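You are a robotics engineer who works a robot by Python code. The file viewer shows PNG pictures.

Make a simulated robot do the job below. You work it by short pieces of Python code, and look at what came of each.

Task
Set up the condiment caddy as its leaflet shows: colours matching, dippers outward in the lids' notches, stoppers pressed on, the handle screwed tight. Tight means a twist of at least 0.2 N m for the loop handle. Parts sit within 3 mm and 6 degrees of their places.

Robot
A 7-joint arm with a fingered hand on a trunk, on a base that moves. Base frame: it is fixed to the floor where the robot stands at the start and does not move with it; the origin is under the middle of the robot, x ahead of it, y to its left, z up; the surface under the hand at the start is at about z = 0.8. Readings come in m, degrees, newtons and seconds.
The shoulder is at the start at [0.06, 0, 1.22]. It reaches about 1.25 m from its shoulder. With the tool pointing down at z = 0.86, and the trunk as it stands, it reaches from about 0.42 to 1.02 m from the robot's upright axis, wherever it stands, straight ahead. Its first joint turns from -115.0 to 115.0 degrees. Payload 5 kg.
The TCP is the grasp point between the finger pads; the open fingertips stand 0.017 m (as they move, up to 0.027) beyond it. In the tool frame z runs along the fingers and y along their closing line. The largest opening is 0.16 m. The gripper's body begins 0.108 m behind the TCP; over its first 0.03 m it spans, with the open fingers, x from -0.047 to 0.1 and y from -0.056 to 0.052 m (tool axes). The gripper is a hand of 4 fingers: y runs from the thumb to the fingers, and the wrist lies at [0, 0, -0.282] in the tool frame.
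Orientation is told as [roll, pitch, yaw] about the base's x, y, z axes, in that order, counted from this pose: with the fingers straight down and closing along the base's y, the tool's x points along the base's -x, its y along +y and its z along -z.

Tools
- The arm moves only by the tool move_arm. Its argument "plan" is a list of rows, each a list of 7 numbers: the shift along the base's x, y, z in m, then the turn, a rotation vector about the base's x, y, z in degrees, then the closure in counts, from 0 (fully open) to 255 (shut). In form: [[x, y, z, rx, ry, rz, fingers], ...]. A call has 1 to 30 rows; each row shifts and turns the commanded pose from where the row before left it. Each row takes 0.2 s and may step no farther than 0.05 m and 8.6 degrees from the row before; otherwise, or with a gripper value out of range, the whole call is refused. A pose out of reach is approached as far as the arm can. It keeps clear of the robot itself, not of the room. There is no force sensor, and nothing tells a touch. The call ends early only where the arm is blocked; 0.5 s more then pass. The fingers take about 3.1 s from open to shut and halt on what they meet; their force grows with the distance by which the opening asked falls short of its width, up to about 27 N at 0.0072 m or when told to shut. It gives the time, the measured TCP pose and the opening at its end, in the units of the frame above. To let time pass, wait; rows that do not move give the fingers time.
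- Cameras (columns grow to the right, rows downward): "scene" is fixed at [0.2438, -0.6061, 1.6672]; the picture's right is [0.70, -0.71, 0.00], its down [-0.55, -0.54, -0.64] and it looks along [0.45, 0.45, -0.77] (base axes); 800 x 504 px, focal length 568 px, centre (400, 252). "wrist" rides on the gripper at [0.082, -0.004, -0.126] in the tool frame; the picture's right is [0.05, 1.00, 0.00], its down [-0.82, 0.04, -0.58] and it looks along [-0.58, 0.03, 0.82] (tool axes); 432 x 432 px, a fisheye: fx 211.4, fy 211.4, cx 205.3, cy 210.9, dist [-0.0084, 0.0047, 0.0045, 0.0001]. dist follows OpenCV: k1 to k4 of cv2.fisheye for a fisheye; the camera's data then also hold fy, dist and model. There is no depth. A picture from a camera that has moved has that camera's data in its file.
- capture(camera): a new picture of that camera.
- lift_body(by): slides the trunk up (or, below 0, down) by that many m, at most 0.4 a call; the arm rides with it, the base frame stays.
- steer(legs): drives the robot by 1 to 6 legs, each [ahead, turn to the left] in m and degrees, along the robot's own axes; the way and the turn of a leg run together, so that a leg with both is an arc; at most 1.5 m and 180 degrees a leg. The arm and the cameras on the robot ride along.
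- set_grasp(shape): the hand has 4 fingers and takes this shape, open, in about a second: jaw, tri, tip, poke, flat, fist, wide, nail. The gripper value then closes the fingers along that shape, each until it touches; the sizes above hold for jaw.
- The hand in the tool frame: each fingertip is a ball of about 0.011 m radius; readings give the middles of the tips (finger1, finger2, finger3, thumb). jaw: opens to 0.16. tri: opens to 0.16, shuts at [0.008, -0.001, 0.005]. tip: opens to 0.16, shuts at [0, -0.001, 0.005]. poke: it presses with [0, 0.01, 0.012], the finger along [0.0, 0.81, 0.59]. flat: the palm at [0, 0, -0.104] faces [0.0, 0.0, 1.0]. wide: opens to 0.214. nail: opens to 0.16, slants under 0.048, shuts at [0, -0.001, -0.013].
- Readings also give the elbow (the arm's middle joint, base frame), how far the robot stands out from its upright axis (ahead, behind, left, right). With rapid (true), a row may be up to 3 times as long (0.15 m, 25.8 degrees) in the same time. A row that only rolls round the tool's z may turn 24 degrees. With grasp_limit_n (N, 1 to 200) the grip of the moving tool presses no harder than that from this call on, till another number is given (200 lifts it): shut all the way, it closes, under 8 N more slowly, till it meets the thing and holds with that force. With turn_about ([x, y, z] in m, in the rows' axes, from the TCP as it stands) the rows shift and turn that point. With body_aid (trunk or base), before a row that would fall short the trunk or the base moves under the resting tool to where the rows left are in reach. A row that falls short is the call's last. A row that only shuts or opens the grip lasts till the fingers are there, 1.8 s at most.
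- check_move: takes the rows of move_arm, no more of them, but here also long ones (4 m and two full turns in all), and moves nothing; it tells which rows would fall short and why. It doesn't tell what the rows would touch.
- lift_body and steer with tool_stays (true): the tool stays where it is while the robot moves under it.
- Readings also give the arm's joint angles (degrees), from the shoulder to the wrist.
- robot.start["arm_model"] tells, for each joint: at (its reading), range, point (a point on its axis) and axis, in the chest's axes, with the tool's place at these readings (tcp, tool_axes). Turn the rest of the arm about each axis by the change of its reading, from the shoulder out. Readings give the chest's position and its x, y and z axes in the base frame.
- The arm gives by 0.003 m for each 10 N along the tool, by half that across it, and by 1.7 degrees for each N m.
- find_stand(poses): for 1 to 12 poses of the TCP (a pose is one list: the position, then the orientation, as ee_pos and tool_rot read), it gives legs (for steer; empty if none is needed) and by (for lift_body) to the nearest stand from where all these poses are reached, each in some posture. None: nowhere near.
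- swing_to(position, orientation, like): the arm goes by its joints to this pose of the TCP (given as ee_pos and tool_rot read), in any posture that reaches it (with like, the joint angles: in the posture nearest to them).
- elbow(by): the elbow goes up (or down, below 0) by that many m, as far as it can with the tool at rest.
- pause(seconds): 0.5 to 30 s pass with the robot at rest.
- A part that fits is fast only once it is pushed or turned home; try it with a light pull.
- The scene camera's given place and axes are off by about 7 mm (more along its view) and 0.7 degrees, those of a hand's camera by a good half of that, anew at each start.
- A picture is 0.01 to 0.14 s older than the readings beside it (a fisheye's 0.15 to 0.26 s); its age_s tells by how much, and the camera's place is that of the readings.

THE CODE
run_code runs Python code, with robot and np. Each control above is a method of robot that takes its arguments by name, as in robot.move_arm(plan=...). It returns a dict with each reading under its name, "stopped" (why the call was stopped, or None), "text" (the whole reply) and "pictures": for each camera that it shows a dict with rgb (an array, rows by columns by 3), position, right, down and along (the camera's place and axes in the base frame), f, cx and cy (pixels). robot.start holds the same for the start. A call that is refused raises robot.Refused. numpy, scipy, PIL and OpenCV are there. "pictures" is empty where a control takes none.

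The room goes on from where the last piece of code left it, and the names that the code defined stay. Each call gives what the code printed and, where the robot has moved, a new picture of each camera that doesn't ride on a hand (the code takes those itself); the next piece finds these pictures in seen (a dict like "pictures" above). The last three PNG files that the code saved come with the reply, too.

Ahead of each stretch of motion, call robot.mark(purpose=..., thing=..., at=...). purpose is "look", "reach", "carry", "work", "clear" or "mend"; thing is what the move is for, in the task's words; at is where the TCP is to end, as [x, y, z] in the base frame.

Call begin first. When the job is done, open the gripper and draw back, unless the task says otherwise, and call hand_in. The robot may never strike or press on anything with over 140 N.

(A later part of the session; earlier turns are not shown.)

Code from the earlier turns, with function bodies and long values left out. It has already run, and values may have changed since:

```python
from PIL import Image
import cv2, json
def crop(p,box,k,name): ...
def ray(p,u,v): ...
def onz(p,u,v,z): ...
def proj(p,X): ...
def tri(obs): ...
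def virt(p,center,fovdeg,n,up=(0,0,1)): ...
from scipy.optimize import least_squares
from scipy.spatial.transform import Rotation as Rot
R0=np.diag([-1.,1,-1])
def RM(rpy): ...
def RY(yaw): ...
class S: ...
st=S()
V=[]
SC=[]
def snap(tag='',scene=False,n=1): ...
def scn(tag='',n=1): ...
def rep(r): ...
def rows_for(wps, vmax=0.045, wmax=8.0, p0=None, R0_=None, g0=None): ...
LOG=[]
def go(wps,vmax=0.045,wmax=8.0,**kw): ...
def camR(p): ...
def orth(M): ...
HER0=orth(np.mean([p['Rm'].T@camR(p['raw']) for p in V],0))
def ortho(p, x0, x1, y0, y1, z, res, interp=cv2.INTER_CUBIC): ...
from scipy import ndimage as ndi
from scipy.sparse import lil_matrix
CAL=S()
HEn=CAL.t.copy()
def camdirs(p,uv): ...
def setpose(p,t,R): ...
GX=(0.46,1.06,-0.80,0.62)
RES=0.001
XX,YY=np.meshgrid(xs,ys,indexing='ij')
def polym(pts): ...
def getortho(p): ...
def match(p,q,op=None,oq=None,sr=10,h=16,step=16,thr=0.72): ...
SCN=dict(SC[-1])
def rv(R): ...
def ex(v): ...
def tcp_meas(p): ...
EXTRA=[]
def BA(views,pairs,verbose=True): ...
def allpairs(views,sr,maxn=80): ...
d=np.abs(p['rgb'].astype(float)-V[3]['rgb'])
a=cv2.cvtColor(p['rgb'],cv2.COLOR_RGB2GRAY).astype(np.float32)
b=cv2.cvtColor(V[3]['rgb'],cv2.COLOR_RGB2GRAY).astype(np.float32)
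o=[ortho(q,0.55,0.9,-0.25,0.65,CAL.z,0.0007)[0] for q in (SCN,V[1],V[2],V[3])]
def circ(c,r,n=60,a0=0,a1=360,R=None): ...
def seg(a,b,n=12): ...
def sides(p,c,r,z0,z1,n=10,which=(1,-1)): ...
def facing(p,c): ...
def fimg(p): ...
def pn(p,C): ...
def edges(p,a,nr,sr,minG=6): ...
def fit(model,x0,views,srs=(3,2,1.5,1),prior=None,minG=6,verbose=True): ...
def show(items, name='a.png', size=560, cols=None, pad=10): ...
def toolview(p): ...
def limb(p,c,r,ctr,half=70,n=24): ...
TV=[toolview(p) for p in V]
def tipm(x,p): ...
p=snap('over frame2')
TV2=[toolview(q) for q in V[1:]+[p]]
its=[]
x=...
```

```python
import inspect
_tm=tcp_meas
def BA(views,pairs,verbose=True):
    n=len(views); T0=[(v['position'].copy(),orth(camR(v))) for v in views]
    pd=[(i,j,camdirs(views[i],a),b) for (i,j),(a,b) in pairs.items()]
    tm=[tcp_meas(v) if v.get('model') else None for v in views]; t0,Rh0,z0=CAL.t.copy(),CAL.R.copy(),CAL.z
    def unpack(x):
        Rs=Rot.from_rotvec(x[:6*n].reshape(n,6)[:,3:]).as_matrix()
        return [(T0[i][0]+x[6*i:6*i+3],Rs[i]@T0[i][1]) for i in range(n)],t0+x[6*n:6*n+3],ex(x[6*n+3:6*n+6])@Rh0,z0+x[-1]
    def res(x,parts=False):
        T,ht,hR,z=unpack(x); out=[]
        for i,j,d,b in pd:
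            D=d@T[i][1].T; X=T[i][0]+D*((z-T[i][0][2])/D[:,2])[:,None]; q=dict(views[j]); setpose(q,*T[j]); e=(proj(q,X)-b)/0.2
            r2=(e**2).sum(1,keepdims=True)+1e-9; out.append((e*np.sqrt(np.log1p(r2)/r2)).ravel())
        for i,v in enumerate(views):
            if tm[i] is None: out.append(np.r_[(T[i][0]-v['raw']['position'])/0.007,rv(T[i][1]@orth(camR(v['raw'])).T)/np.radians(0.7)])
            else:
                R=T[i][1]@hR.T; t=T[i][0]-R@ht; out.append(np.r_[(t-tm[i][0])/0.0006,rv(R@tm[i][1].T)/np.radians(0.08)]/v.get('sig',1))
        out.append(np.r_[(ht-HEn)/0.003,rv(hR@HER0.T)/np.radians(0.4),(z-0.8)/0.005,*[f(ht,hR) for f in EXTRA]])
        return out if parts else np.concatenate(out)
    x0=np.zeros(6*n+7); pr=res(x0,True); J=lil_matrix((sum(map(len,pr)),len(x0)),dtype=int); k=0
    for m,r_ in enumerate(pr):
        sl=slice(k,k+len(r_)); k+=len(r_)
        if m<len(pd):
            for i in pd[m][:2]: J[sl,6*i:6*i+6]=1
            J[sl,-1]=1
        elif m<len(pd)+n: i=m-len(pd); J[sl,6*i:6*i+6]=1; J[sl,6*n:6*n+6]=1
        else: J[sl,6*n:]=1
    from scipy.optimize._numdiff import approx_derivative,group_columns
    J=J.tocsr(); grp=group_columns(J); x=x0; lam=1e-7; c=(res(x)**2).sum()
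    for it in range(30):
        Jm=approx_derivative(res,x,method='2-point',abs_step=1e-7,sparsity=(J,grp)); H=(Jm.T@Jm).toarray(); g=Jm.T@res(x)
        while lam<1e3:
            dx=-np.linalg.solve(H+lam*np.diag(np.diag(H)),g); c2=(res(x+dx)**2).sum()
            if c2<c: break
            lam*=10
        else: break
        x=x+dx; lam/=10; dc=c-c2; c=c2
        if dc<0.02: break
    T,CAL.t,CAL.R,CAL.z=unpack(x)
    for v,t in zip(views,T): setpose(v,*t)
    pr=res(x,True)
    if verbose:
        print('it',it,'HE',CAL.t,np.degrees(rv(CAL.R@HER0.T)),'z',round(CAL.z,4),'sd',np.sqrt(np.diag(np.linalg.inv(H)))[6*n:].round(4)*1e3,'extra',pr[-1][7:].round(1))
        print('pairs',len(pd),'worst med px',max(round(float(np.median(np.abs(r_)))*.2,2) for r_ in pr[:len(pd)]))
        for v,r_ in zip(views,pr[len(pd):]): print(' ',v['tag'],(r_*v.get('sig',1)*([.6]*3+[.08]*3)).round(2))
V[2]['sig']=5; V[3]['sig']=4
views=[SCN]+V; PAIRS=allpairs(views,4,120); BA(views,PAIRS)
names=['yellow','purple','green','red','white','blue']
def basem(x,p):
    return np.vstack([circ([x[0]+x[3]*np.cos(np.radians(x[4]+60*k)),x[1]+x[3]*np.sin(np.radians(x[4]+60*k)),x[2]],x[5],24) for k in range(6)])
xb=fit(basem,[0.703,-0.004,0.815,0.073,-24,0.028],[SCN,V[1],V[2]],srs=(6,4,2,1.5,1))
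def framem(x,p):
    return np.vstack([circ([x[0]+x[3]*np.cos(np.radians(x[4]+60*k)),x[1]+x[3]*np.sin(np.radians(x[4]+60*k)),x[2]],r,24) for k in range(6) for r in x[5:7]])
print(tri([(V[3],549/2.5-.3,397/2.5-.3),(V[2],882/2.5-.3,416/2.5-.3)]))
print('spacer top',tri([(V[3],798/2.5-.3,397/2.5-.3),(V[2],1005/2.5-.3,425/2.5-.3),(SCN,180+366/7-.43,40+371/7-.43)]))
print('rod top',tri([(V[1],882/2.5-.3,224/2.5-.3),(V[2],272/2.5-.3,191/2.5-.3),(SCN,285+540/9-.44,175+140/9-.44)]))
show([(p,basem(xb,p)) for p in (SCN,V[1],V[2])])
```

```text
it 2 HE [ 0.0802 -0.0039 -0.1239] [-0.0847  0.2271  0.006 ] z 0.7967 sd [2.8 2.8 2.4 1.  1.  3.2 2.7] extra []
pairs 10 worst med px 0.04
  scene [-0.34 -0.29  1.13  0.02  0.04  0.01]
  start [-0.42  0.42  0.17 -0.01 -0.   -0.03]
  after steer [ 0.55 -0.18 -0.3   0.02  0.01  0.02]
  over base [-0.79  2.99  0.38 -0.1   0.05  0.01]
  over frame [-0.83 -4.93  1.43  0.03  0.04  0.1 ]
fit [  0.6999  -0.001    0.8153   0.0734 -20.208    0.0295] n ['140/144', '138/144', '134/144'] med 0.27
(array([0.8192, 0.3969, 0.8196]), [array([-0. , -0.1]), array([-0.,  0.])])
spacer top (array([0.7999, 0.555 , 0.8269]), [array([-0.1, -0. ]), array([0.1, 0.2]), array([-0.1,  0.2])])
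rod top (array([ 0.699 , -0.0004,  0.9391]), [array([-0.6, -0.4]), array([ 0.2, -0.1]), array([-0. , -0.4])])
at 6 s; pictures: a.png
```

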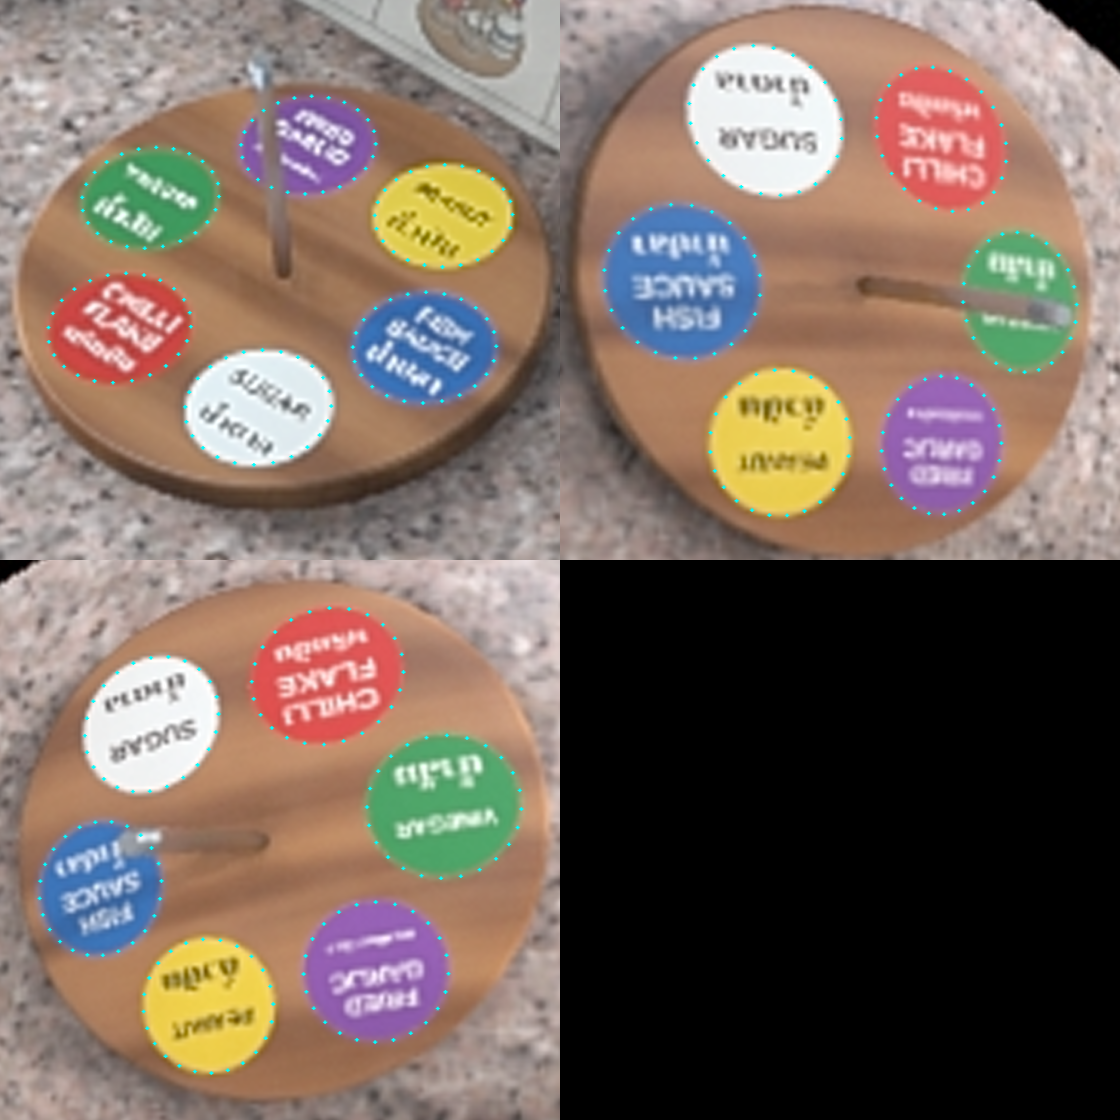

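```python
def cylm(x,p,hole=True):
    c=x[:2]; f=facing(p,c); L=[circ([*c,x[3]],x[4],24),sides(p,c,x[4],x[2]+0.003,x[3]-0.003,6),circ([*c,x[2]],x[4],10,f-70,f+70)]
    if hole: L.append(circ([*c,x[3]],x[5],12))
    return np.vstack(L)
vs=[SCN,V[2],V[3]]
SCN0=dict(SC[0]); setpose(SCN0,SCN['position'],camR(SCN))
xs1=fit(cylm,[0.7999,0.555,0.80,0.827,0.012,0.004],vs,srs=(3,2,1))
xf=fit(framem,[0.8192,0.3969,0.8196,0.073,-27,0.029,0.034],[SCN,V[3]],srs=(3,2,1.5,1))
show([(p,cylm(xs1,p)) for p in vs]+[(V[3],framem(xf,V[3]))],pad=15)
print('rim',tri([(V[3],843/2.5-.3,208/2.5-.3),(V[2],1043/2.5-.3,294/2.5-.3),(SCN,180+62/7-.43,40+537/7-.43)]))
print('tube top',tri([(V[2],984/2.5-.3,568/2.5-.3),(SCN0,180+631/7-.43,40+105/7-.43)]))
Image.fromarray(np.hstack([ortho(V[3],0.65,1.0,0.45,0.65,z,0.0005)[0] for z in (0.80,0.82)]+[ortho(SCN0,0.65,1.0,0.45,0.65,0.82,0.0005)[0]])).save('b.png')
```

```text
fit [0.799  0.554  0.801  0.8288 0.0136 0.0039] n ['57/58', '56/58', '58/58'] med 0.13
fit [  0.8204   0.3973   0.8185   0.0732 -25.2899   0.0282   0.0347] n ['263/288', '266/288'] med 0.13
rim (array([0.6738, 0.5625, 0.8177]), [array([-1.1, -1.1]), array([0.4, 1.6]), array([-0.8,  0.4])])
tube top (array([0.9089, 0.5201, 0.9003]), [array([0. , 0.1]), array([-0. ,  0.1])])
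at 6 s; pictures: a.png, b.png
```

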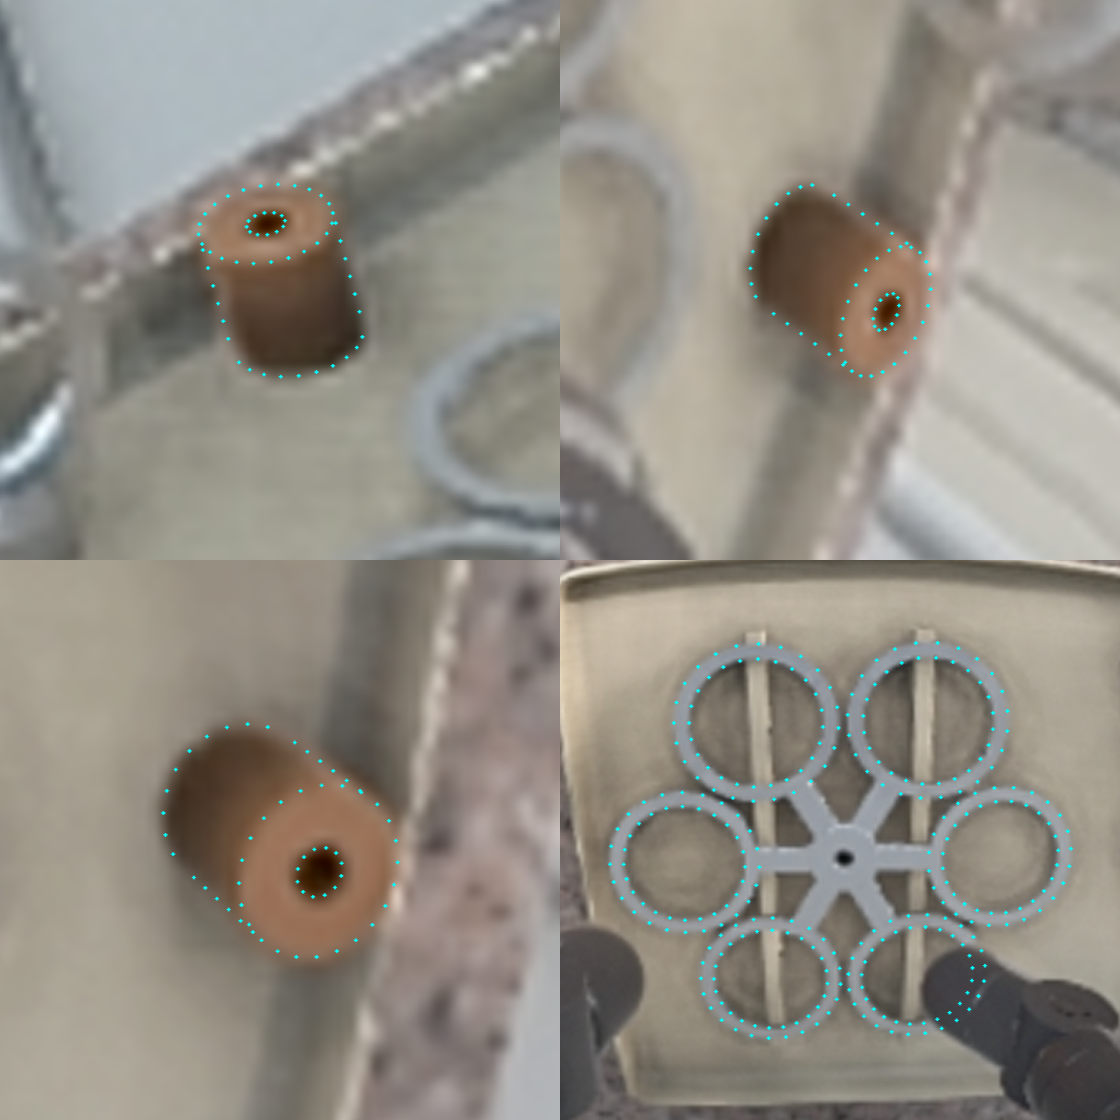

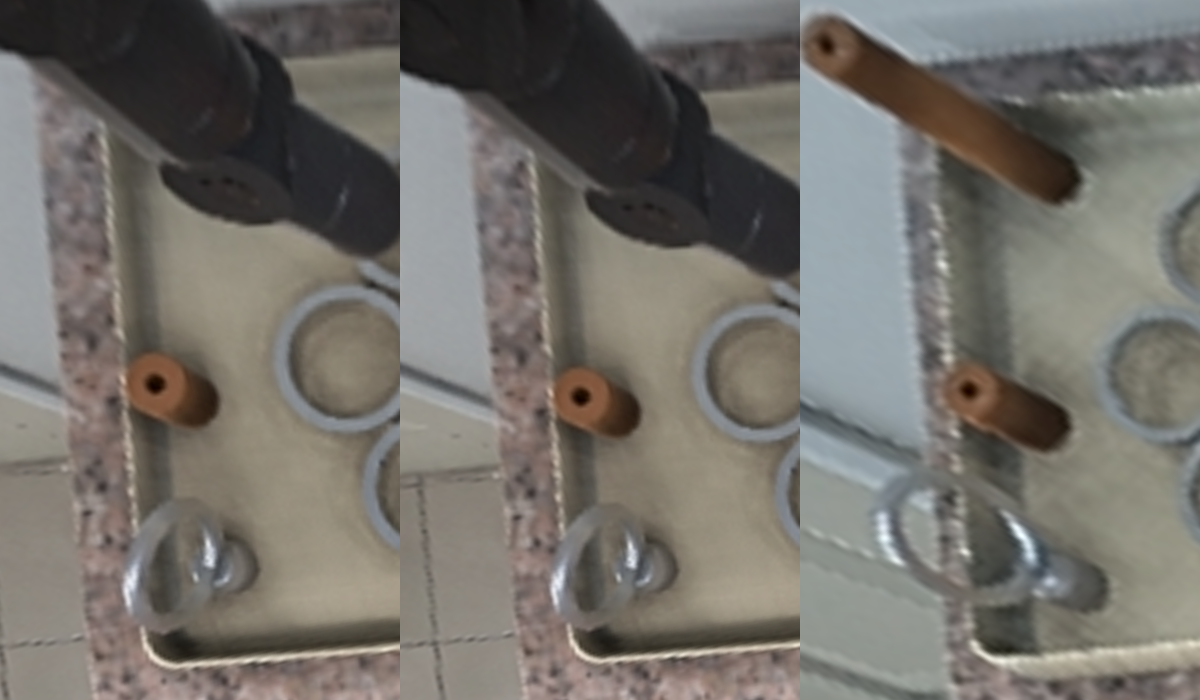

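```python
def plan(wps,vmax=0.046,wmax=8.0,smooth=True,hold=2):
    rows,p,R,g=rows_for(wps,vmax,wmax); rows=np.array(rows)
    if smooth:
        k=np.array([0.25,0.5,0.25]); D=np.stack([np.convolve(rows[:,i],k) for i in range(6)],1); G=np.r_[rows[:,6],g,g]
        Rc=st.R.copy()
        for d in D: Rc=ex(np.radians(d[3:]))@Rc
        e=np.degrees(rv(R@Rc.T)); D[-1,3:]+=e
        rows=np.hstack([D,G[:,None]])
    rows=[[float(x) for x in r] for r in rows]+[[0,0,0,0,0,0,float(g)]]*hold
    return rows,p,R,g
def go(wps,vmax=0.046,wmax=8.0,smooth=True,hold=2,**kw):
    rows,p,R,g=plan(wps,vmax,wmax,smooth,hold)
    for i in range(0,len(rows),30):
        r=robot.move_arm(plan=rows[i:i+30],**kw)
        if r['stopped']: 
            print('STOPPED',r['text']); st.last=r; st.p=np.array(r['ee_pos']); st.R=RM(r['tool_rot']); st.g=g; raise RuntimeError('stopped')
    st.p,st.R,st.g=p,R,g
    LOG.append((st.p.copy(),st.R.copy(),g,st.shape,r['ee_pos'],r['tool_rot'],r['grip_width'],r['fingertips']))
    return rep(r)
def grip(g,lim=None,n=1):
    kw={} if lim is None else dict(grasp_limit_n=lim)
    r=robot.move_arm(plan=[[0,0,0,0,0,0,g]]*n,**kw); st.g=g; rep(r); print(r['fingertips']); LOG.append((st.p.copy(),st.R.copy(),g,st.shape,r['ee_pos'],r['tool_rot'],r['grip_width'],r['fingertips'])); return r
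def tcp(p):
    R=camR(p)@CAL.R.T; return p['position']-R@CAL.t,R
def rpy(R): return Rot.from_matrix(R@R0.T).as_euler('xyz',degrees=True)
def addview(p,partners=None,sr=8,ba=True):
    # join a new wrist view to the calibration set
    t,R=tcp_meas(p); setpose(p,t+R@CAL.t,R@CAL.R); op=getortho(p); n=len(views)
    sc_=sorted([( -(op[1]&cache(v)[1]).sum(),i) for i,v in enumerate(views)])
    idx=[i for _,i in sc_[:4]]
    if 0 not in idx: idx.append(0)
    views.append(p)
    for i in idx:
        m=match(views[i],p,cache(views[i]),op,sr=sr,step=10)
        if m is not None and len(m[0])>=8:
            k=np.linspace(0,len(m[0])-1,min(100,len(m[0]))).astype(int); PAIRS[i,n]=(m[0][k],m[1][k])
    print('matches',{k[0]:len(v[0]) for k,v in PAIRS.items() if k[1]==n})
    if ba: BA(views,PAIRS); clearcache()
_OC={}
def cache(v):
    if id(v) not in _OC: _OC[id(v)]=getortho(v)
    return _OC[id(v)]
def clearcache(): _OC.clear()
robot.mark(purpose='reach',thing='short spacer of the caddy',at=[0.80,0.556,0.835])
go([([0.80,0.556,0.885],RY(5),185)])
p=snap('above spacer',True); addview(p); print(tcp(p)[0],rpy(tcp(p)[1]),p['tips'])
crop(p,(0,0,432,432),2.5,'a.png')
```

```text
t 8.3 ee [0.8008, 0.5563, 0.8837] [0.1, 0.1, 4.9] w 0.0445 err mm [ 0.8  0.3 -1.3] stopped None
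matches {}
it 0 HE [ 0.0802 -0.0039 -0.1239] [-0.0847  0.2271  0.006 ] z 0.7967 sd [2.8 2.8 2.4 1.  1.  3.2 2.7] extra []
pairs 10 worst med px 0.04
  scene [-0.34 -0.29  1.13  0.02  0.04  0.01]
  start [-0.42  0.42  0.17 -0.01 -0.   -0.03]
  after steer [ 0.55 -0.18 -0.3   0.02  0.01  0.02]
  over base [-0.79  2.99  0.38 -0.1   0.05  0.01]
  over frame [-0.83 -4.93  1.43  0.03  0.04  0.1 ]
  above spacer [ 0.  0.  0. -0.  0. -0.]
[0.8005 0.5565 0.8835] [0.102  0.183  4.8889] [[ 0.0294  0.1253 -0.0148]
 [ 0.0004  0.0326  0.0064]
 [-0.0304  0.117  -0.0071]
 [ 0.0001 -0.0351  0.0044]]
at 8 s; pictures: scene, a.png
```

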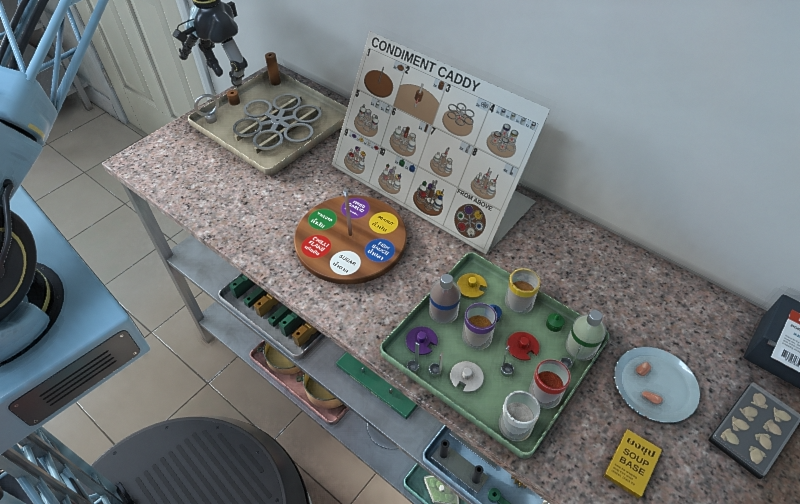

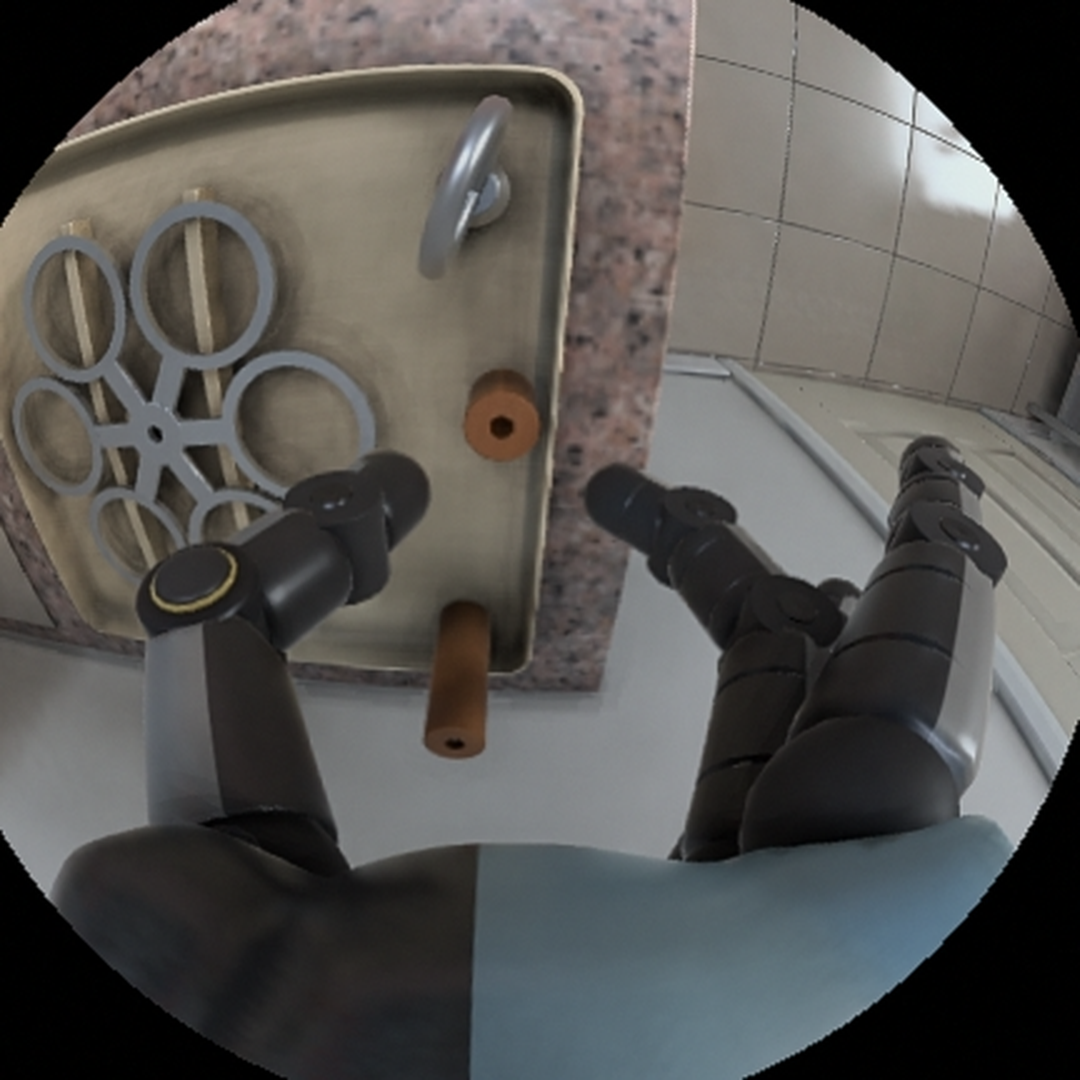

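```python
TM=polym([(0.462,0.556),(0.585,-0.79),(1.06,-0.79),(1.02,-0.25),(0.985,0.25),(0.96,0.612)])
TM&=~polym([(0.667,0.571),(0.692,0.255),(0.99,0.275),(0.99,0.598)])
TM&=~polym([(0.818,0.20),(0.858,-0.235),(1.06,-0.235),(1.06,0.215)])
TM&=~polym([(0.555,-0.228),(0.85,-0.195),(0.885,-0.52),(0.59,-0.545)])
TM&=~polym([(0.64,-0.6),(0.76,-0.6),(0.77,-0.53),(0.93,-0.53),(1.06,-0.6),(1.06,-0.8),(0.64,-0.8)])
TM&=np.hypot(XX-0.70,YY+0.001)>0.118
def getortho(p):
    X=np.stack([XX,YY,np.full(XX.shape,CAL.z)],-1)
    M=proj(p,X).astype(np.float32)
    g=cv2.cvtColor(p['rgb'],cv2.COLOR_RGB2GRAY).astype(np.float32); g=np.log(g+10)
    o=cv2.remap(g,M[...,0],M[...,1],cv2.INTER_CUBIC)
    H,W=g.shape; ok=(M[...,0]>2)&(M[...,0]<W-3)&(M[...,1]>2)&(M[...,1]<H-3)&TM
    if p.get('model'):
        ok&=(np.hypot(M[...,0]-p['cx'],M[...,1]-p['cy'])<228)&(M[...,1]<325)
        vm=(ndi.minimum_filter(p['rgb'].max(2),3)>14).astype(np.uint8); ok&=cv2.remap(vm,M[...,0],M[...,1],cv2.INTER_NEAREST)>0
        D=np.sqrt((XX-p['position'][0])**2+(YY-p['position'][1])**2); ok&=D<1.7*(p['position'][2]-0.8)
    w=ok.astype(np.float32); nb=lambda s_: cv2.GaussianBlur(o*w,(0,0),s_)/(cv2.GaussianBlur(w,(0,0),s_)+1e-6)
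    o=((nb(1.2)-nb(4))*w).astype(np.float32)
    return o,cv2.erode(ok.astype(np.uint8),np.ones((21,21),np.uint8))>0
_m=match
def match(p,q,op=None,oq=None,sr=10,h=11,step=16,thr=0.75): return _m(p,q,op,oq,sr,h,step,thr)
clearcache()
ims=[]
for q in (SCN,V[3],V[4]):
    o,ok=getortho(q); im=ortho(q,*GX,CAL.z,RES)[0].copy(); im[~ok]=im[~ok]//2; ims.append(im[:,:420])
Image.fromarray(np.hstack(ims)).save('a.png')
for v in views[:-1]:
    m=match(v,V[4],sr=10,step=8); print(v['tag'],None if m is None else len(m[0]))
```

```text
scene 11
start None
after steer None
over base 8
over frame 13
at 8 s; pictures: a.png
```

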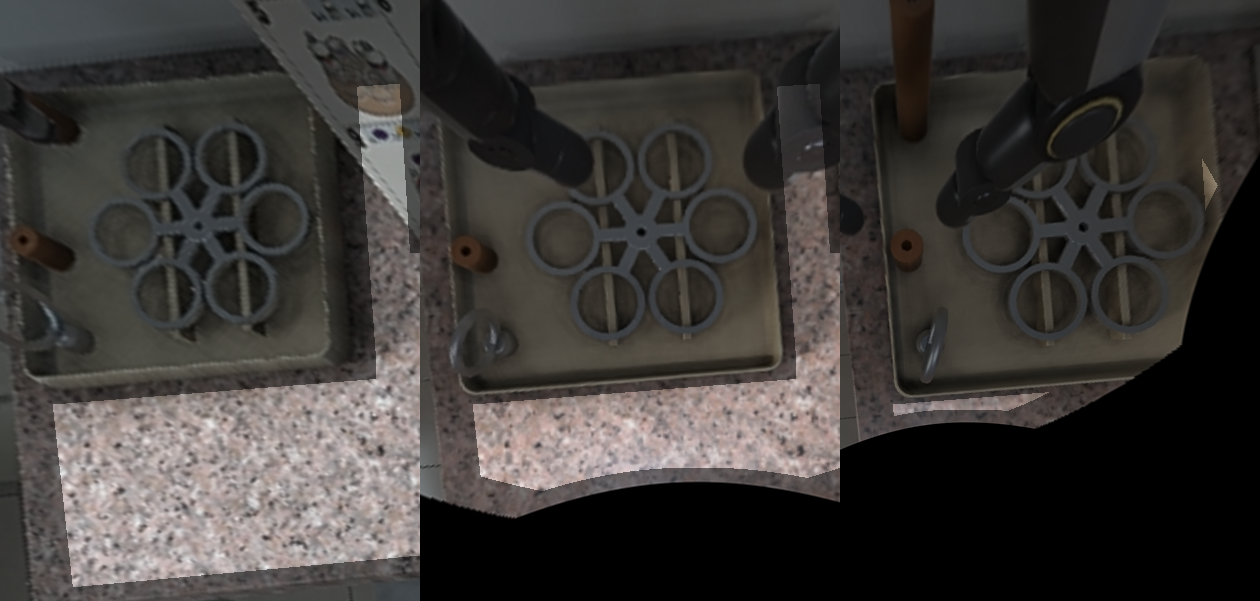

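```python
p=V[4]
m=[(i,match(views[i],p,sr=10,step=5)) for i in (0,3,4)]
for i,mm in m: PAIRS[i,5]=mm
BA(views,PAIRS); clearcache(); setpose(SCN0,SCN['position'],camR(SCN))
vs=[SCN0,V[2],V[3],V[4]]
xs1=fit(cylm,xs1,vs,srs=(3,2,1))
xt=fit(cylm,[0.909,0.520,0.801,0.900,0.0135,0.004],[SCN0,V[4]],srs=(3,2,1))
xf=fit(framem,xf,[SCN,V[3],V[4]],srs=(3,2,1.5,1))
for q in vs: 
    x=fit(lambda x,p_:np.vstack([circ([*x,xs1[3]],xs1[4],24),circ([*x,xs1[3]],xs1[5],24)]),xs1[:2],[q],srs=(2,1))
def rimm(x,p):
    a=np.radians(x[2]); d=np.array([np.cos(a),np.sin(a),0]); n=np.array([-d[1],d[0],0]); c=np.array([0.8,x[0],x[1]])
    return np.vstack([seg(c+d*s0,c+d*s1,12) for s0,s1 in((-0.06,-0.03),(0.03,0.08))])
xr=fit(rimm,[0.574,0.818,5],[V[3],V[4],V[2]],srs=(2,1.5,1))
show([(V[4],cylm(xs1,V[4])),(V[4],cylm(xt,V[4])),(V[4],rimm(xr,V[4])),(V[3],rimm(xr,V[3])),(V[2],rimm(xr,V[2])),(V[4],framem(xf,V[4]))],size=480)
print(tcp(p)[0],rpy(tcp(p)[1]))
```

```text
it 6 HE [ 0.0802 -0.0037 -0.1239] [-0.0871  0.2244  0.0596] z 0.7977 sd [2.8 2.8 2.4 1.  1.  1.3 2.4] extra []
pairs 13 worst med px 0.12
  scene [-0.28 -0.15  1.03  0.02  0.04  0.  ]
  start [-0.29  0.47  0.26 -0.01 -0.   -0.02]
  after steer [ 0.44 -0.21 -0.2   0.02  0.01  0.02]
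  over base [-0.65  2.31  0.5  -0.1   0.05  0.01]
  over frame [-0.43 -6.31  1.67  0.04  0.05  0.1 ]
  above spacer [-0.05  0.09 -0.21  0.   -0.   -0.01]
fit [0.7997 0.5525 0.8023 0.8297 0.0138 0.004 ] n ['58/58', '56/58', '57/58', '52/58'] med 0.21
fit [0.9116 0.5223 0.7853 0.8983 0.0131 0.0038] n ['52/58', '4/58'] med 0.17
fit [  0.8207   0.3958   0.8197   0.073  -25.3344   0.0282   0.0346] n ['262/288', '265/288', '210/288'] med 0.13
fit [0.7998 0.5519] n ['48/48'] med 0.14
fit [0.7988 0.553 ] n ['47/48'] med 0.14
fit [0.7995 0.5524] n ['48/48'] med 0.1
fit [0.8004 0.5526] n ['47/48'] med 0.37
fit [0.5742 0.8164 4.7575] n ['24/24', '24/24', '22/24'] med 0.2
[0.8004 0.5566 0.8833] [0.1042 0.1786 4.8799]
at 8 s; pictures: a.png
```

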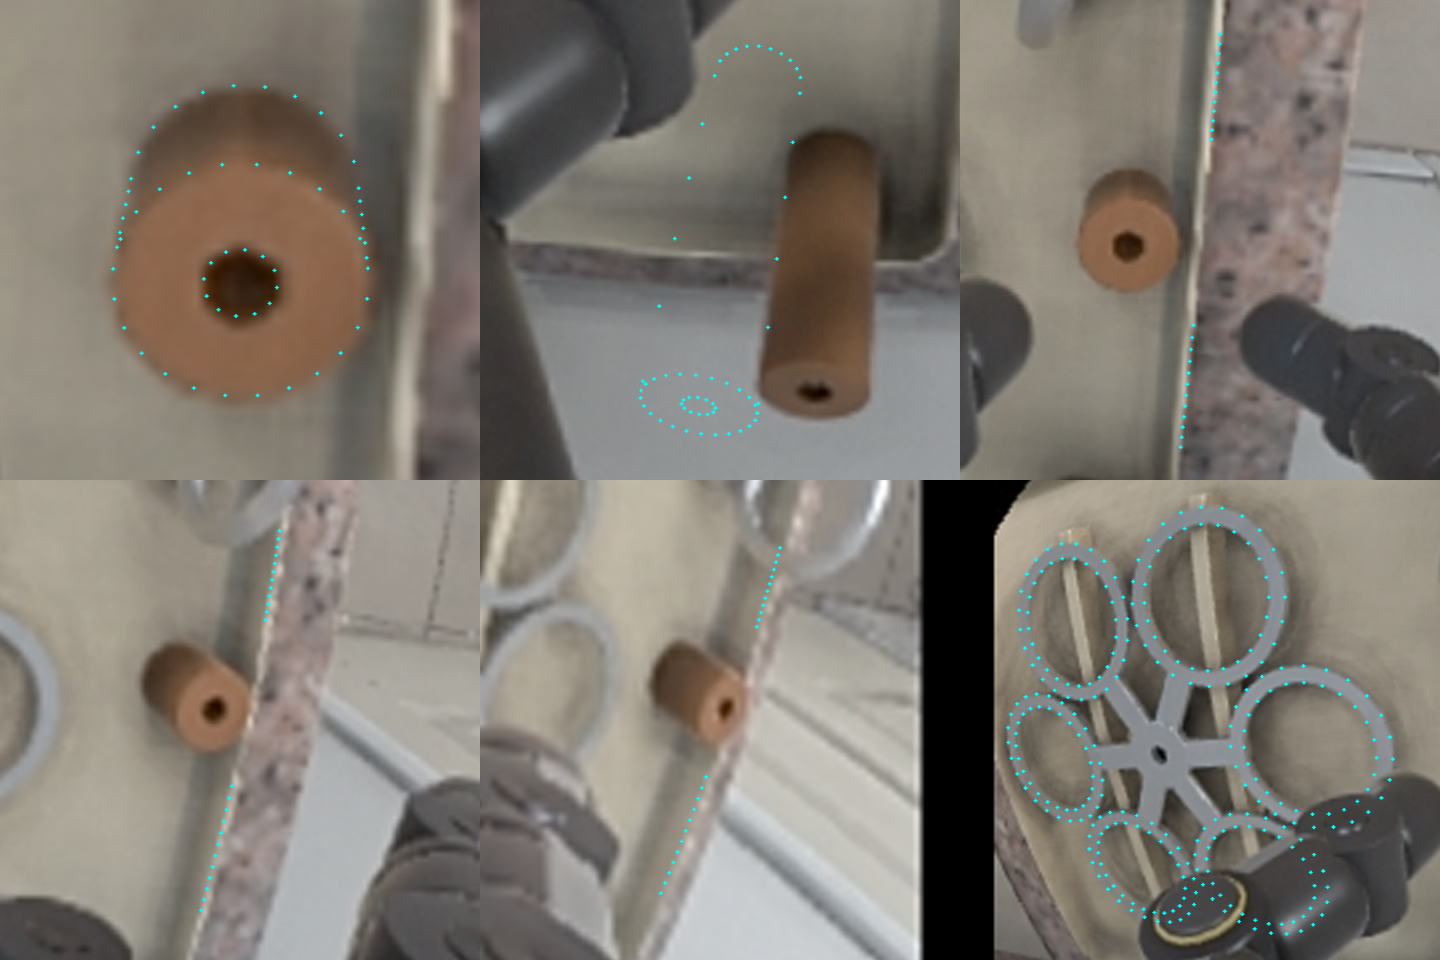

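```python
def scv(q):
    setpose(q,SCN['position'],camR(SCN)); return q
s4=scv(scn('above spacer',4)); t,R=tcp(p)
its=[]
for k,sg,r0 in((1,-1,0.0098),(3,1,0.0118)):
    c0=t+R@p['tips'][k]
    def m(x,q):
        if q.get('model'): return limb(q,x[:3],x[3],R@np.array([0,0.8*sg,0.7]),75)
        return limb(q,x[:3],x[3],R@np.array([0,0.6*sg,0.8]),85)
    x=fit(m,[*c0,r0],[p,s4],srs=(2,1.5,1),prior=[1,1,1,0.002]); print(p['tips'][k],R.T@(x[:3]-t)); its+=[(p,m(x,p)),(s4,m(x,s4))]
print('tube top',tri([(V[4],455/2.5-.3,743/2.5-.3),(SCN0,180+631/7-.43,40+105/7-.43)]))
X,_=tri([(V[4],455/2.5-.3,743/2.5-.3),(SCN0,180+631/7-.43,40+105/7-.43)])
xt=fit(cylm,[*X[:2],0.802,X[2],0.0135,0.004],[s4,V[4]],srs=(3,2,1))
show(its+[(V[4],cylm(xt,V[4])),(s4,cylm(xt,s4))],size=420,pad=8)
```

```text
fit [0.7975 0.5883 0.8753 0.0103] n ['24/24', '24/24'] med 0.11
[0.0004 0.0326 0.0064] [0.0002 0.0318 0.008 ]
fit [0.8032 0.5207 0.8781 0.012 ] n ['24/24', '24/24'] med 0.11
[ 0.0001 -0.0351  0.0044] [ 0.0002 -0.036   0.0051]
tube top (array([0.9268, 0.5479, 0.8813]), [array([-0.1, -0.3]), array([ 0. , -0.1])])
fit [0.9269 0.5476 0.8012 0.8818 0.0136 0.0037] n ['57/58', '54/58'] med 0.16
at 8 s; pictures: a.png
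```

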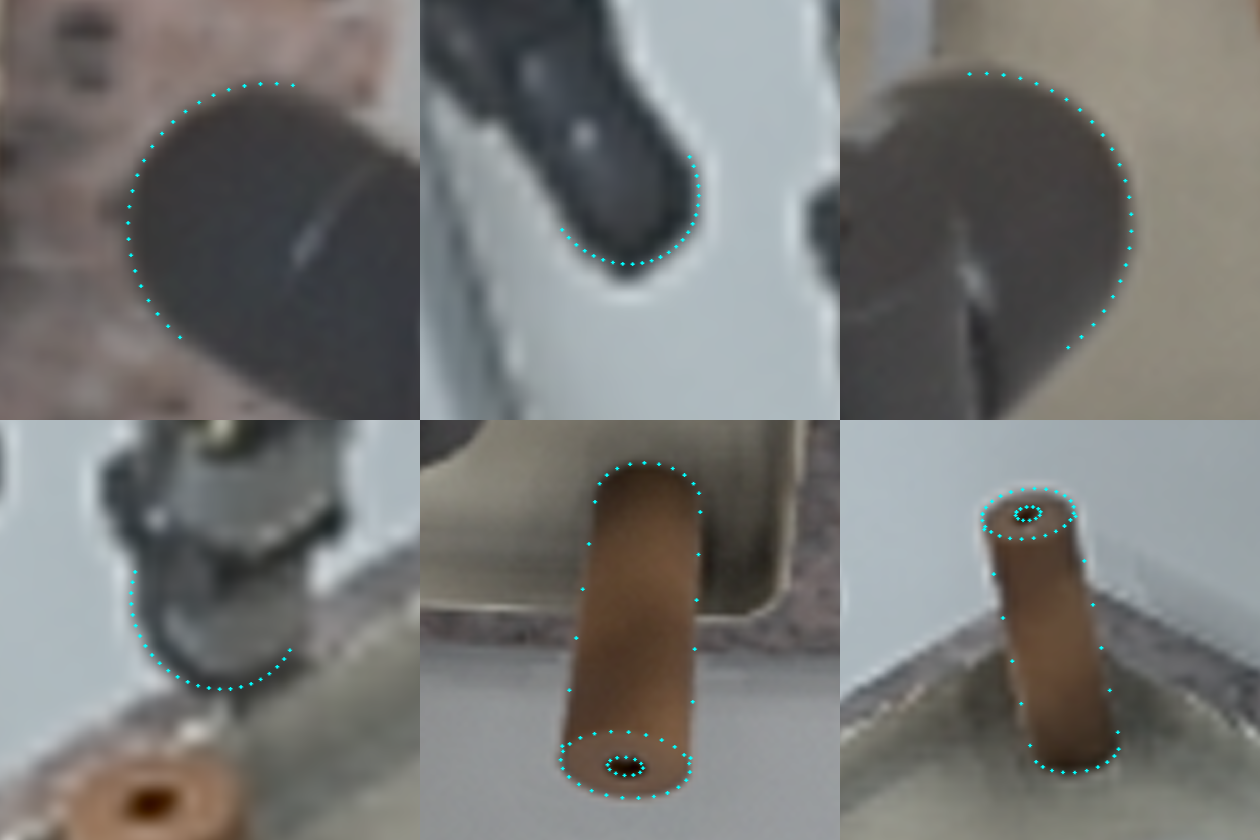

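```python
Pc=CAL.R.T@(np.array([0.0002,-0.0021,0.0065])-CAL.t)
EXTRA[:]=[lambda ht,hR:(ht+hR@Pc-[0,-0.00125,0.0054])[0]/0.0005,lambda ht,hR:(ht+hR@Pc-[0,-0.00125,0.0054])[1]/0.0005,lambda ht,hR:(ht+hR@Pc-[0,-0.00125,0.0054])[2]/0.0007]
BA(views,PAIRS); clearcache(); scv(SCN0); scv(s4)
xs1=fit(cylm,xs1,[SCN0,V[3],V[4]],srs=(2,1))
xloc=fit(lambda x,p_:np.vstack([circ([*x,xs1[3]],xs1[4],24),circ([*x,xs1[3]],xs1[5],24)]),xs1[:2],[V[4]],srs=(2,1))
off=tcp(V[4])[0]-V[4]['cp']; print('off',off)
Rg=RM([4,0,5]); ctr=np.array([*xloc,xs1[3]-0.0017])
tgt=ctr-Rg@np.array([0,-0.0004,0.0056]); print(tgt)
go([(tgt-off+[0,0,0.012],Rg,190),(tgt-off,Rg,190,0.006)])
p=snap('at spacer'); t,R=tcp_meas(p); setpose(p,t+R@CAL.t,R@CAL.R)
print(p['tips'],t); s5=scv(scn())
show([(p,cylm(xs1,p),ctr,60),(s5,cylm(xs1,s5),ctr,30)],size=640)
```

```text
it 1 HE [ 0.08   -0.0029 -0.1249] [-0.0877  0.2236  0.0538] z 0.7988 sd [0.5 0.5 0.7 0.9 1.  1.3 0.8] extra [-0.  -0.1  0.1]
pairs 13 worst med px 0.12
  scene [-0.26 -0.08  1.12  0.02  0.04  0.  ]
  start [-0.29  0.46  0.25 -0.02 -0.   -0.02]
  after steer [ 0.44 -0.21 -0.2   0.02  0.01  0.02]
  over base [-0.67  2.31  0.5  -0.1   0.05  0.01]
  over frame [-0.47 -6.31  1.67  0.04  0.05  0.1 ]
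  above spacer [-0.04  0.08 -0.21  0.   -0.   -0.01]
fit [0.8001 0.5534 0.8035 0.8304 0.0139 0.004 ] n ['57/58', '58/58', '54/58'] med 0.24
fit [0.8003 0.5534] n ['48/48'] med 0.26
off [ 0.0004  0.0006 -0.0017]
[0.8003 0.5535 0.8344]
t 9.8 ee [0.7996, 0.5524, 0.8346] [4.1, 0.0, 4.7] w 0.0402 err mm [-0.3 -0.5 -1.4] stopped None
[[ 0.03    0.123  -0.0122]
 [-0.0008  0.031   0.0058]
 [-0.0298  0.122  -0.0127]
 [ 0.0005 -0.0334  0.0034]] [0.8002 0.5523 0.8344]
at 10 s; pictures: scene, a.png
```

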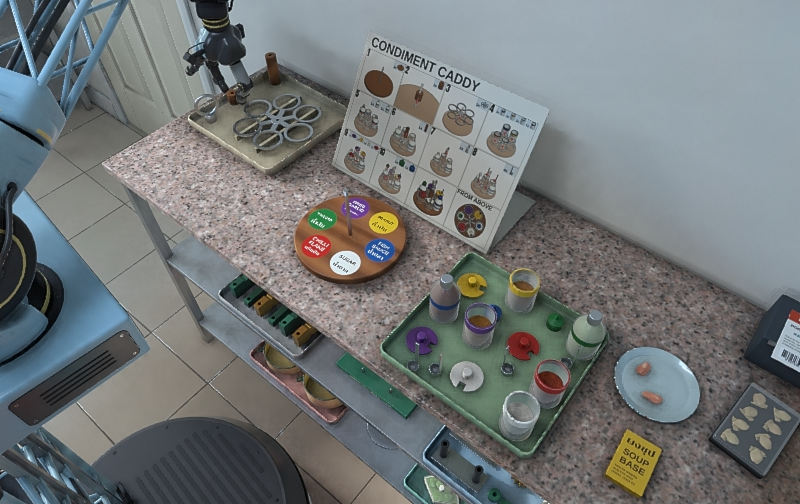

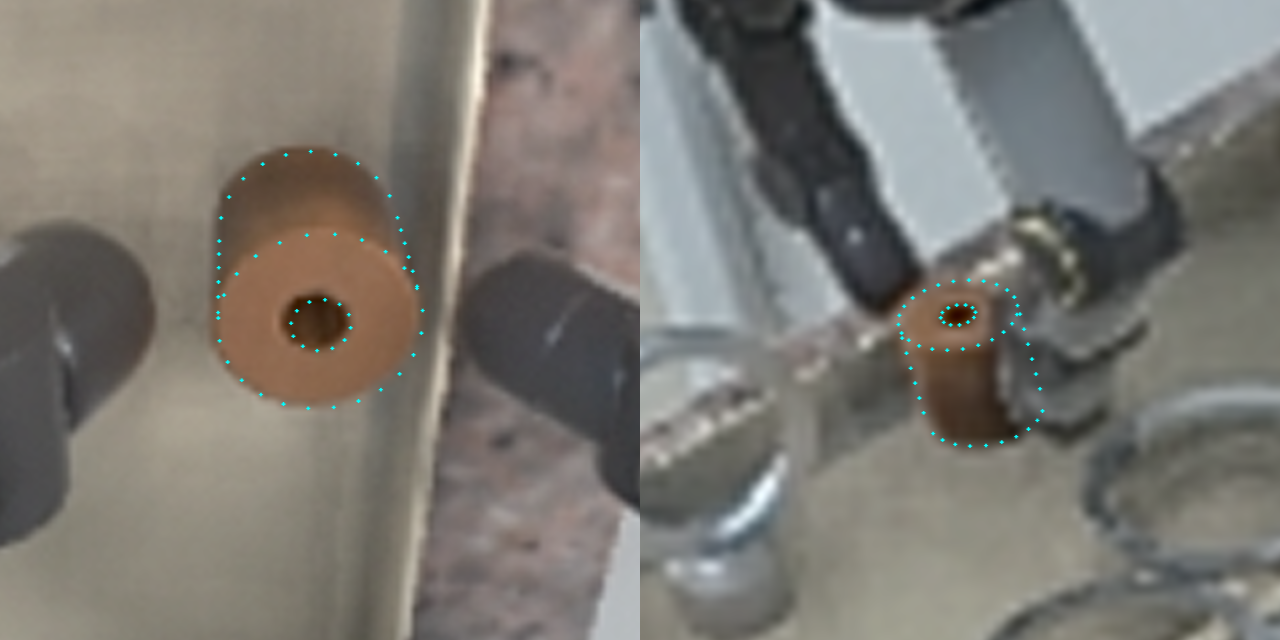

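```python
grip(255,7)
p=snap('spacer gripped'); t,R=tcp_meas(p); setpose(p,t+R@CAL.t,R@CAL.R); s5=scv(scn())
show([(p,cylm(xs1,p),ctr,60),(s5,cylm(xs1,s5),ctr,30)],size=640)
```

```text
t 11.7 ee [0.7991, 0.5528, 0.8347] [4.1, 0.0, 4.7] w 0.0224 err mm [-0.8 -0.1 -1.3] stopped None
[[0.0294, 0.108, -0.0015], [0.0005, 0.0259, 0.0067], [-0.0298, 0.1092, -0.0038], [0.0002, -0.0187, 0.0042]]
at 12 s; pictures: scene, a.png
```

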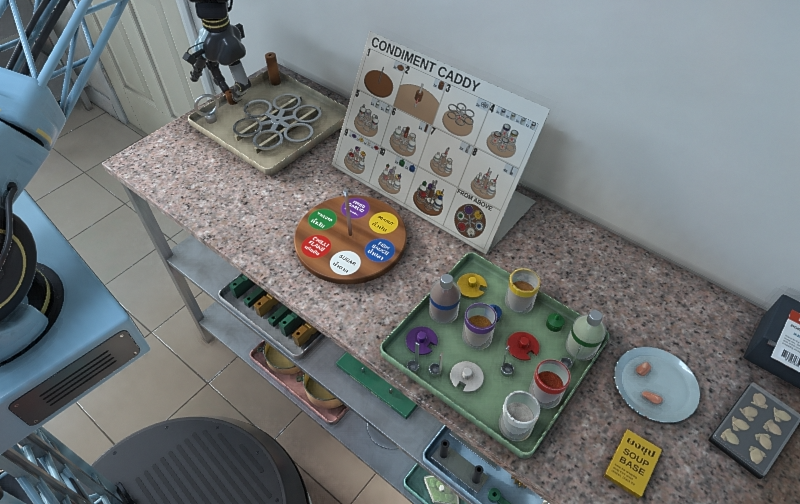

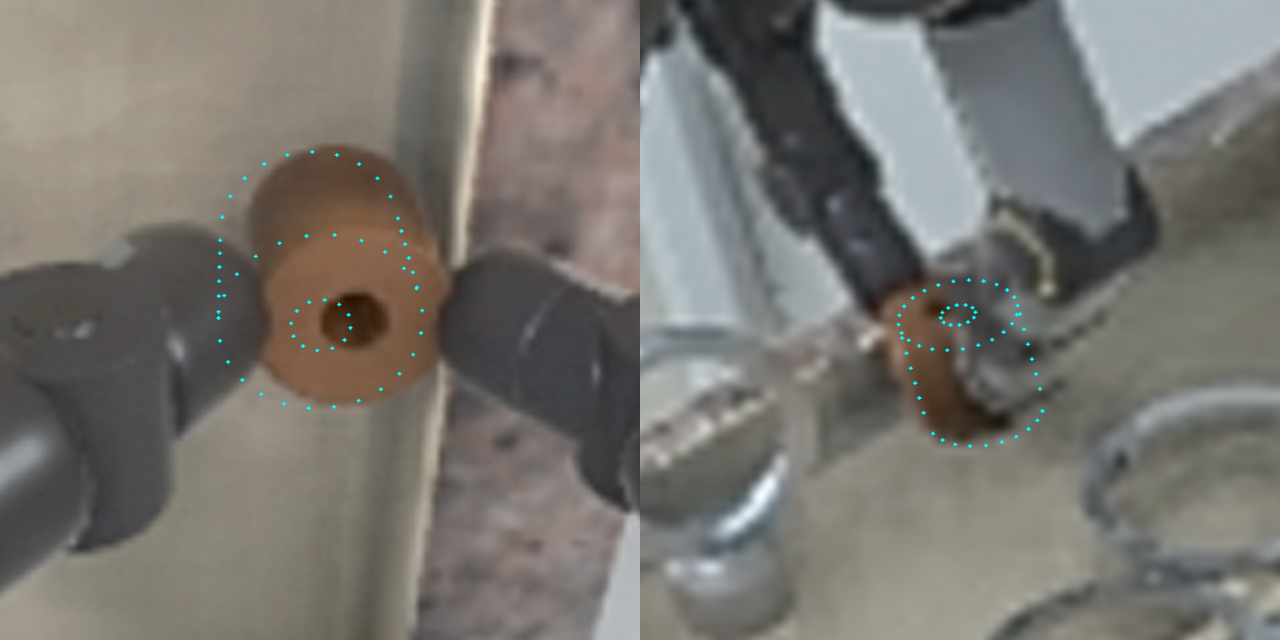

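```python
robot.mark(purpose='carry',thing='short spacer of the caddy',at=[0.70,0.0,0.85])
go([(st.p+[0,-0.001,0.012],None,None,0.006),(st.p+[0,-0.01,0.07],None,None,0.03)],hold=1)
def quick(tag,scene=True):
    p=snap(tag); t,R=tcp_meas(p); setpose(p,t+R@CAL.t,R@CAL.R)
    return (p,scv(scn(tag))) if scene else p
p,s5=quick('spacer lifted'); print(p['tips']); c=tcp(p)[0]
show([(p,c[None],c,60),(s5,c[None],c,30)],size=640)
```

```text
t 13.6 ee [0.7999, 0.5411, 0.9043] [4.1, 0.0, 4.8] w 0.0213 err mm [-0.  -1.8 -1.7] stopped None
[[ 0.0302  0.1076 -0.0009]
 [ 0.0005  0.0259  0.0067]
 [-0.0302  0.095   0.0038]
 [ 0.0001 -0.0174  0.004 ]]
at 14 s; pictures: scene, a.png
```

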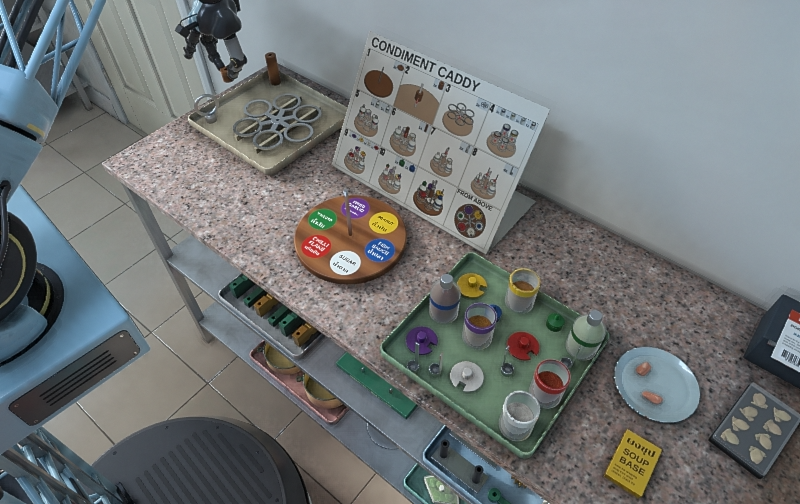

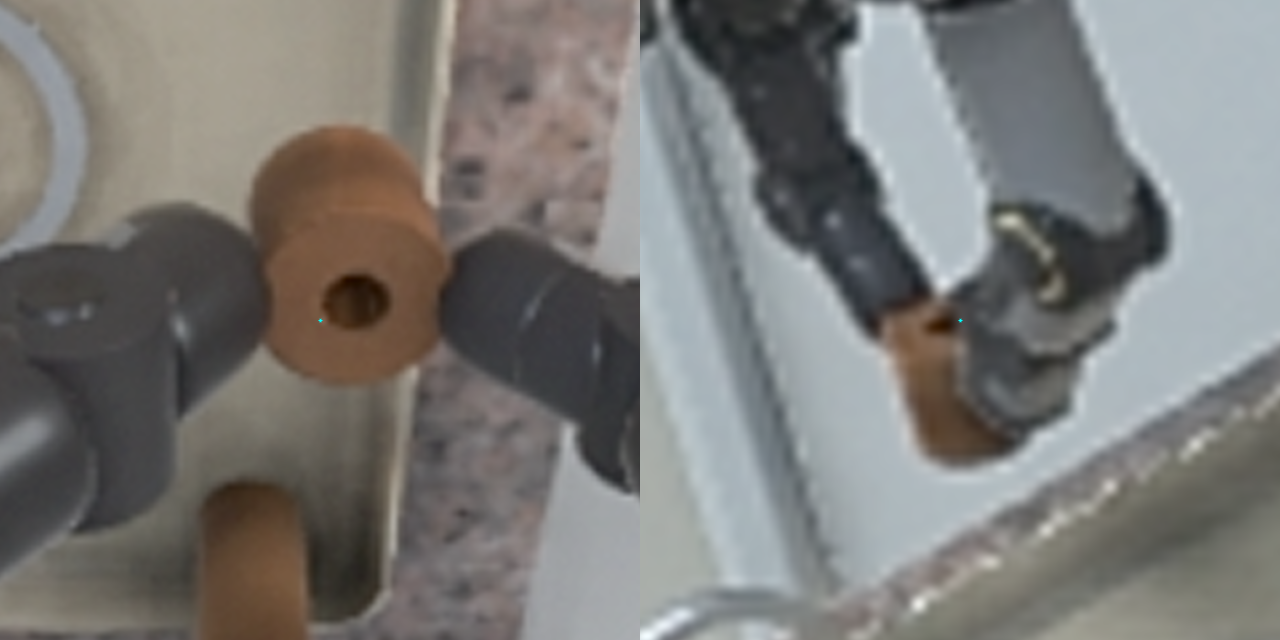

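```python
xb=fit(basem,xb,[SCN,V[1],V[2]],srs=(3,2,1))
go([([0.785,0.47,0.985],None,None),([xb[0],xb[1]+0.02,1.0],None,None),([xb[0],xb[1]-0.004,0.99],None,None,0.012)],hold=2)
p=snap('spacer over rod',n=2); addview(p); s5=scv(scn(n=3)); print(p['tips']); c=tcp(p)[0]; print(c,rpy(tcp(p)[1]))
crop(p,(0,0,432,432),2.5,'b.png')
show([(p,c[None],c,60),(s5,c[None],c-[0,0,0.03],40)],size=640)
```

```text
fit [  0.7002  -0.0004   0.8173   0.0732 -20.2244   0.0294] n ['141/144', '141/144', '140/144'] med 0.29
t 17.6 ee [0.7003, -0.0055, 0.9899] [4.1, 0.0, 4.7] w 0.0215 err mm [ 0.1 -1.1 -0.1] stopped None
matches {0: 100, 1: 100, 3: 100, 2: 100}
it 6 HE [ 0.0799 -0.0029 -0.1248] [-0.0953  0.2196  0.0357] z 0.7982 sd [0.5 0.5 0.7 0.8 0.8 1.2 0.8] extra [-0.1  0.   0.2]
pairs 17 worst med px 0.12
  scene [-0.27 -0.13  1.1   0.02  0.04  0.  ]
  start [-0.35  0.07 -0.05 -0.03  0.01 -0.04]
  after steer [ 0.45 -0.58 -0.5   0.    0.03  0.01]
  over base [-0.72  2.    0.16 -0.11  0.06  0.  ]
  over frame [-0.58 -6.55  1.33  0.03  0.05  0.09]
  above spacer [-0.16 -0.09 -0.51  0.   -0.01 -0.02]
  spacer over rod [ 0.19  0.98  0.95  0.03 -0.01  0.03]
[[ 0.0302  0.1076 -0.0009]
 [ 0.0005  0.0259  0.0067]
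 [-0.0302  0.095   0.0038]
 [ 0.0001 -0.0174  0.004 ]]
[ 0.6997 -0.0043  0.9906] [4.0701 0.0313 4.8016]
at 18 s; pictures: scene, b.png, a.png
```

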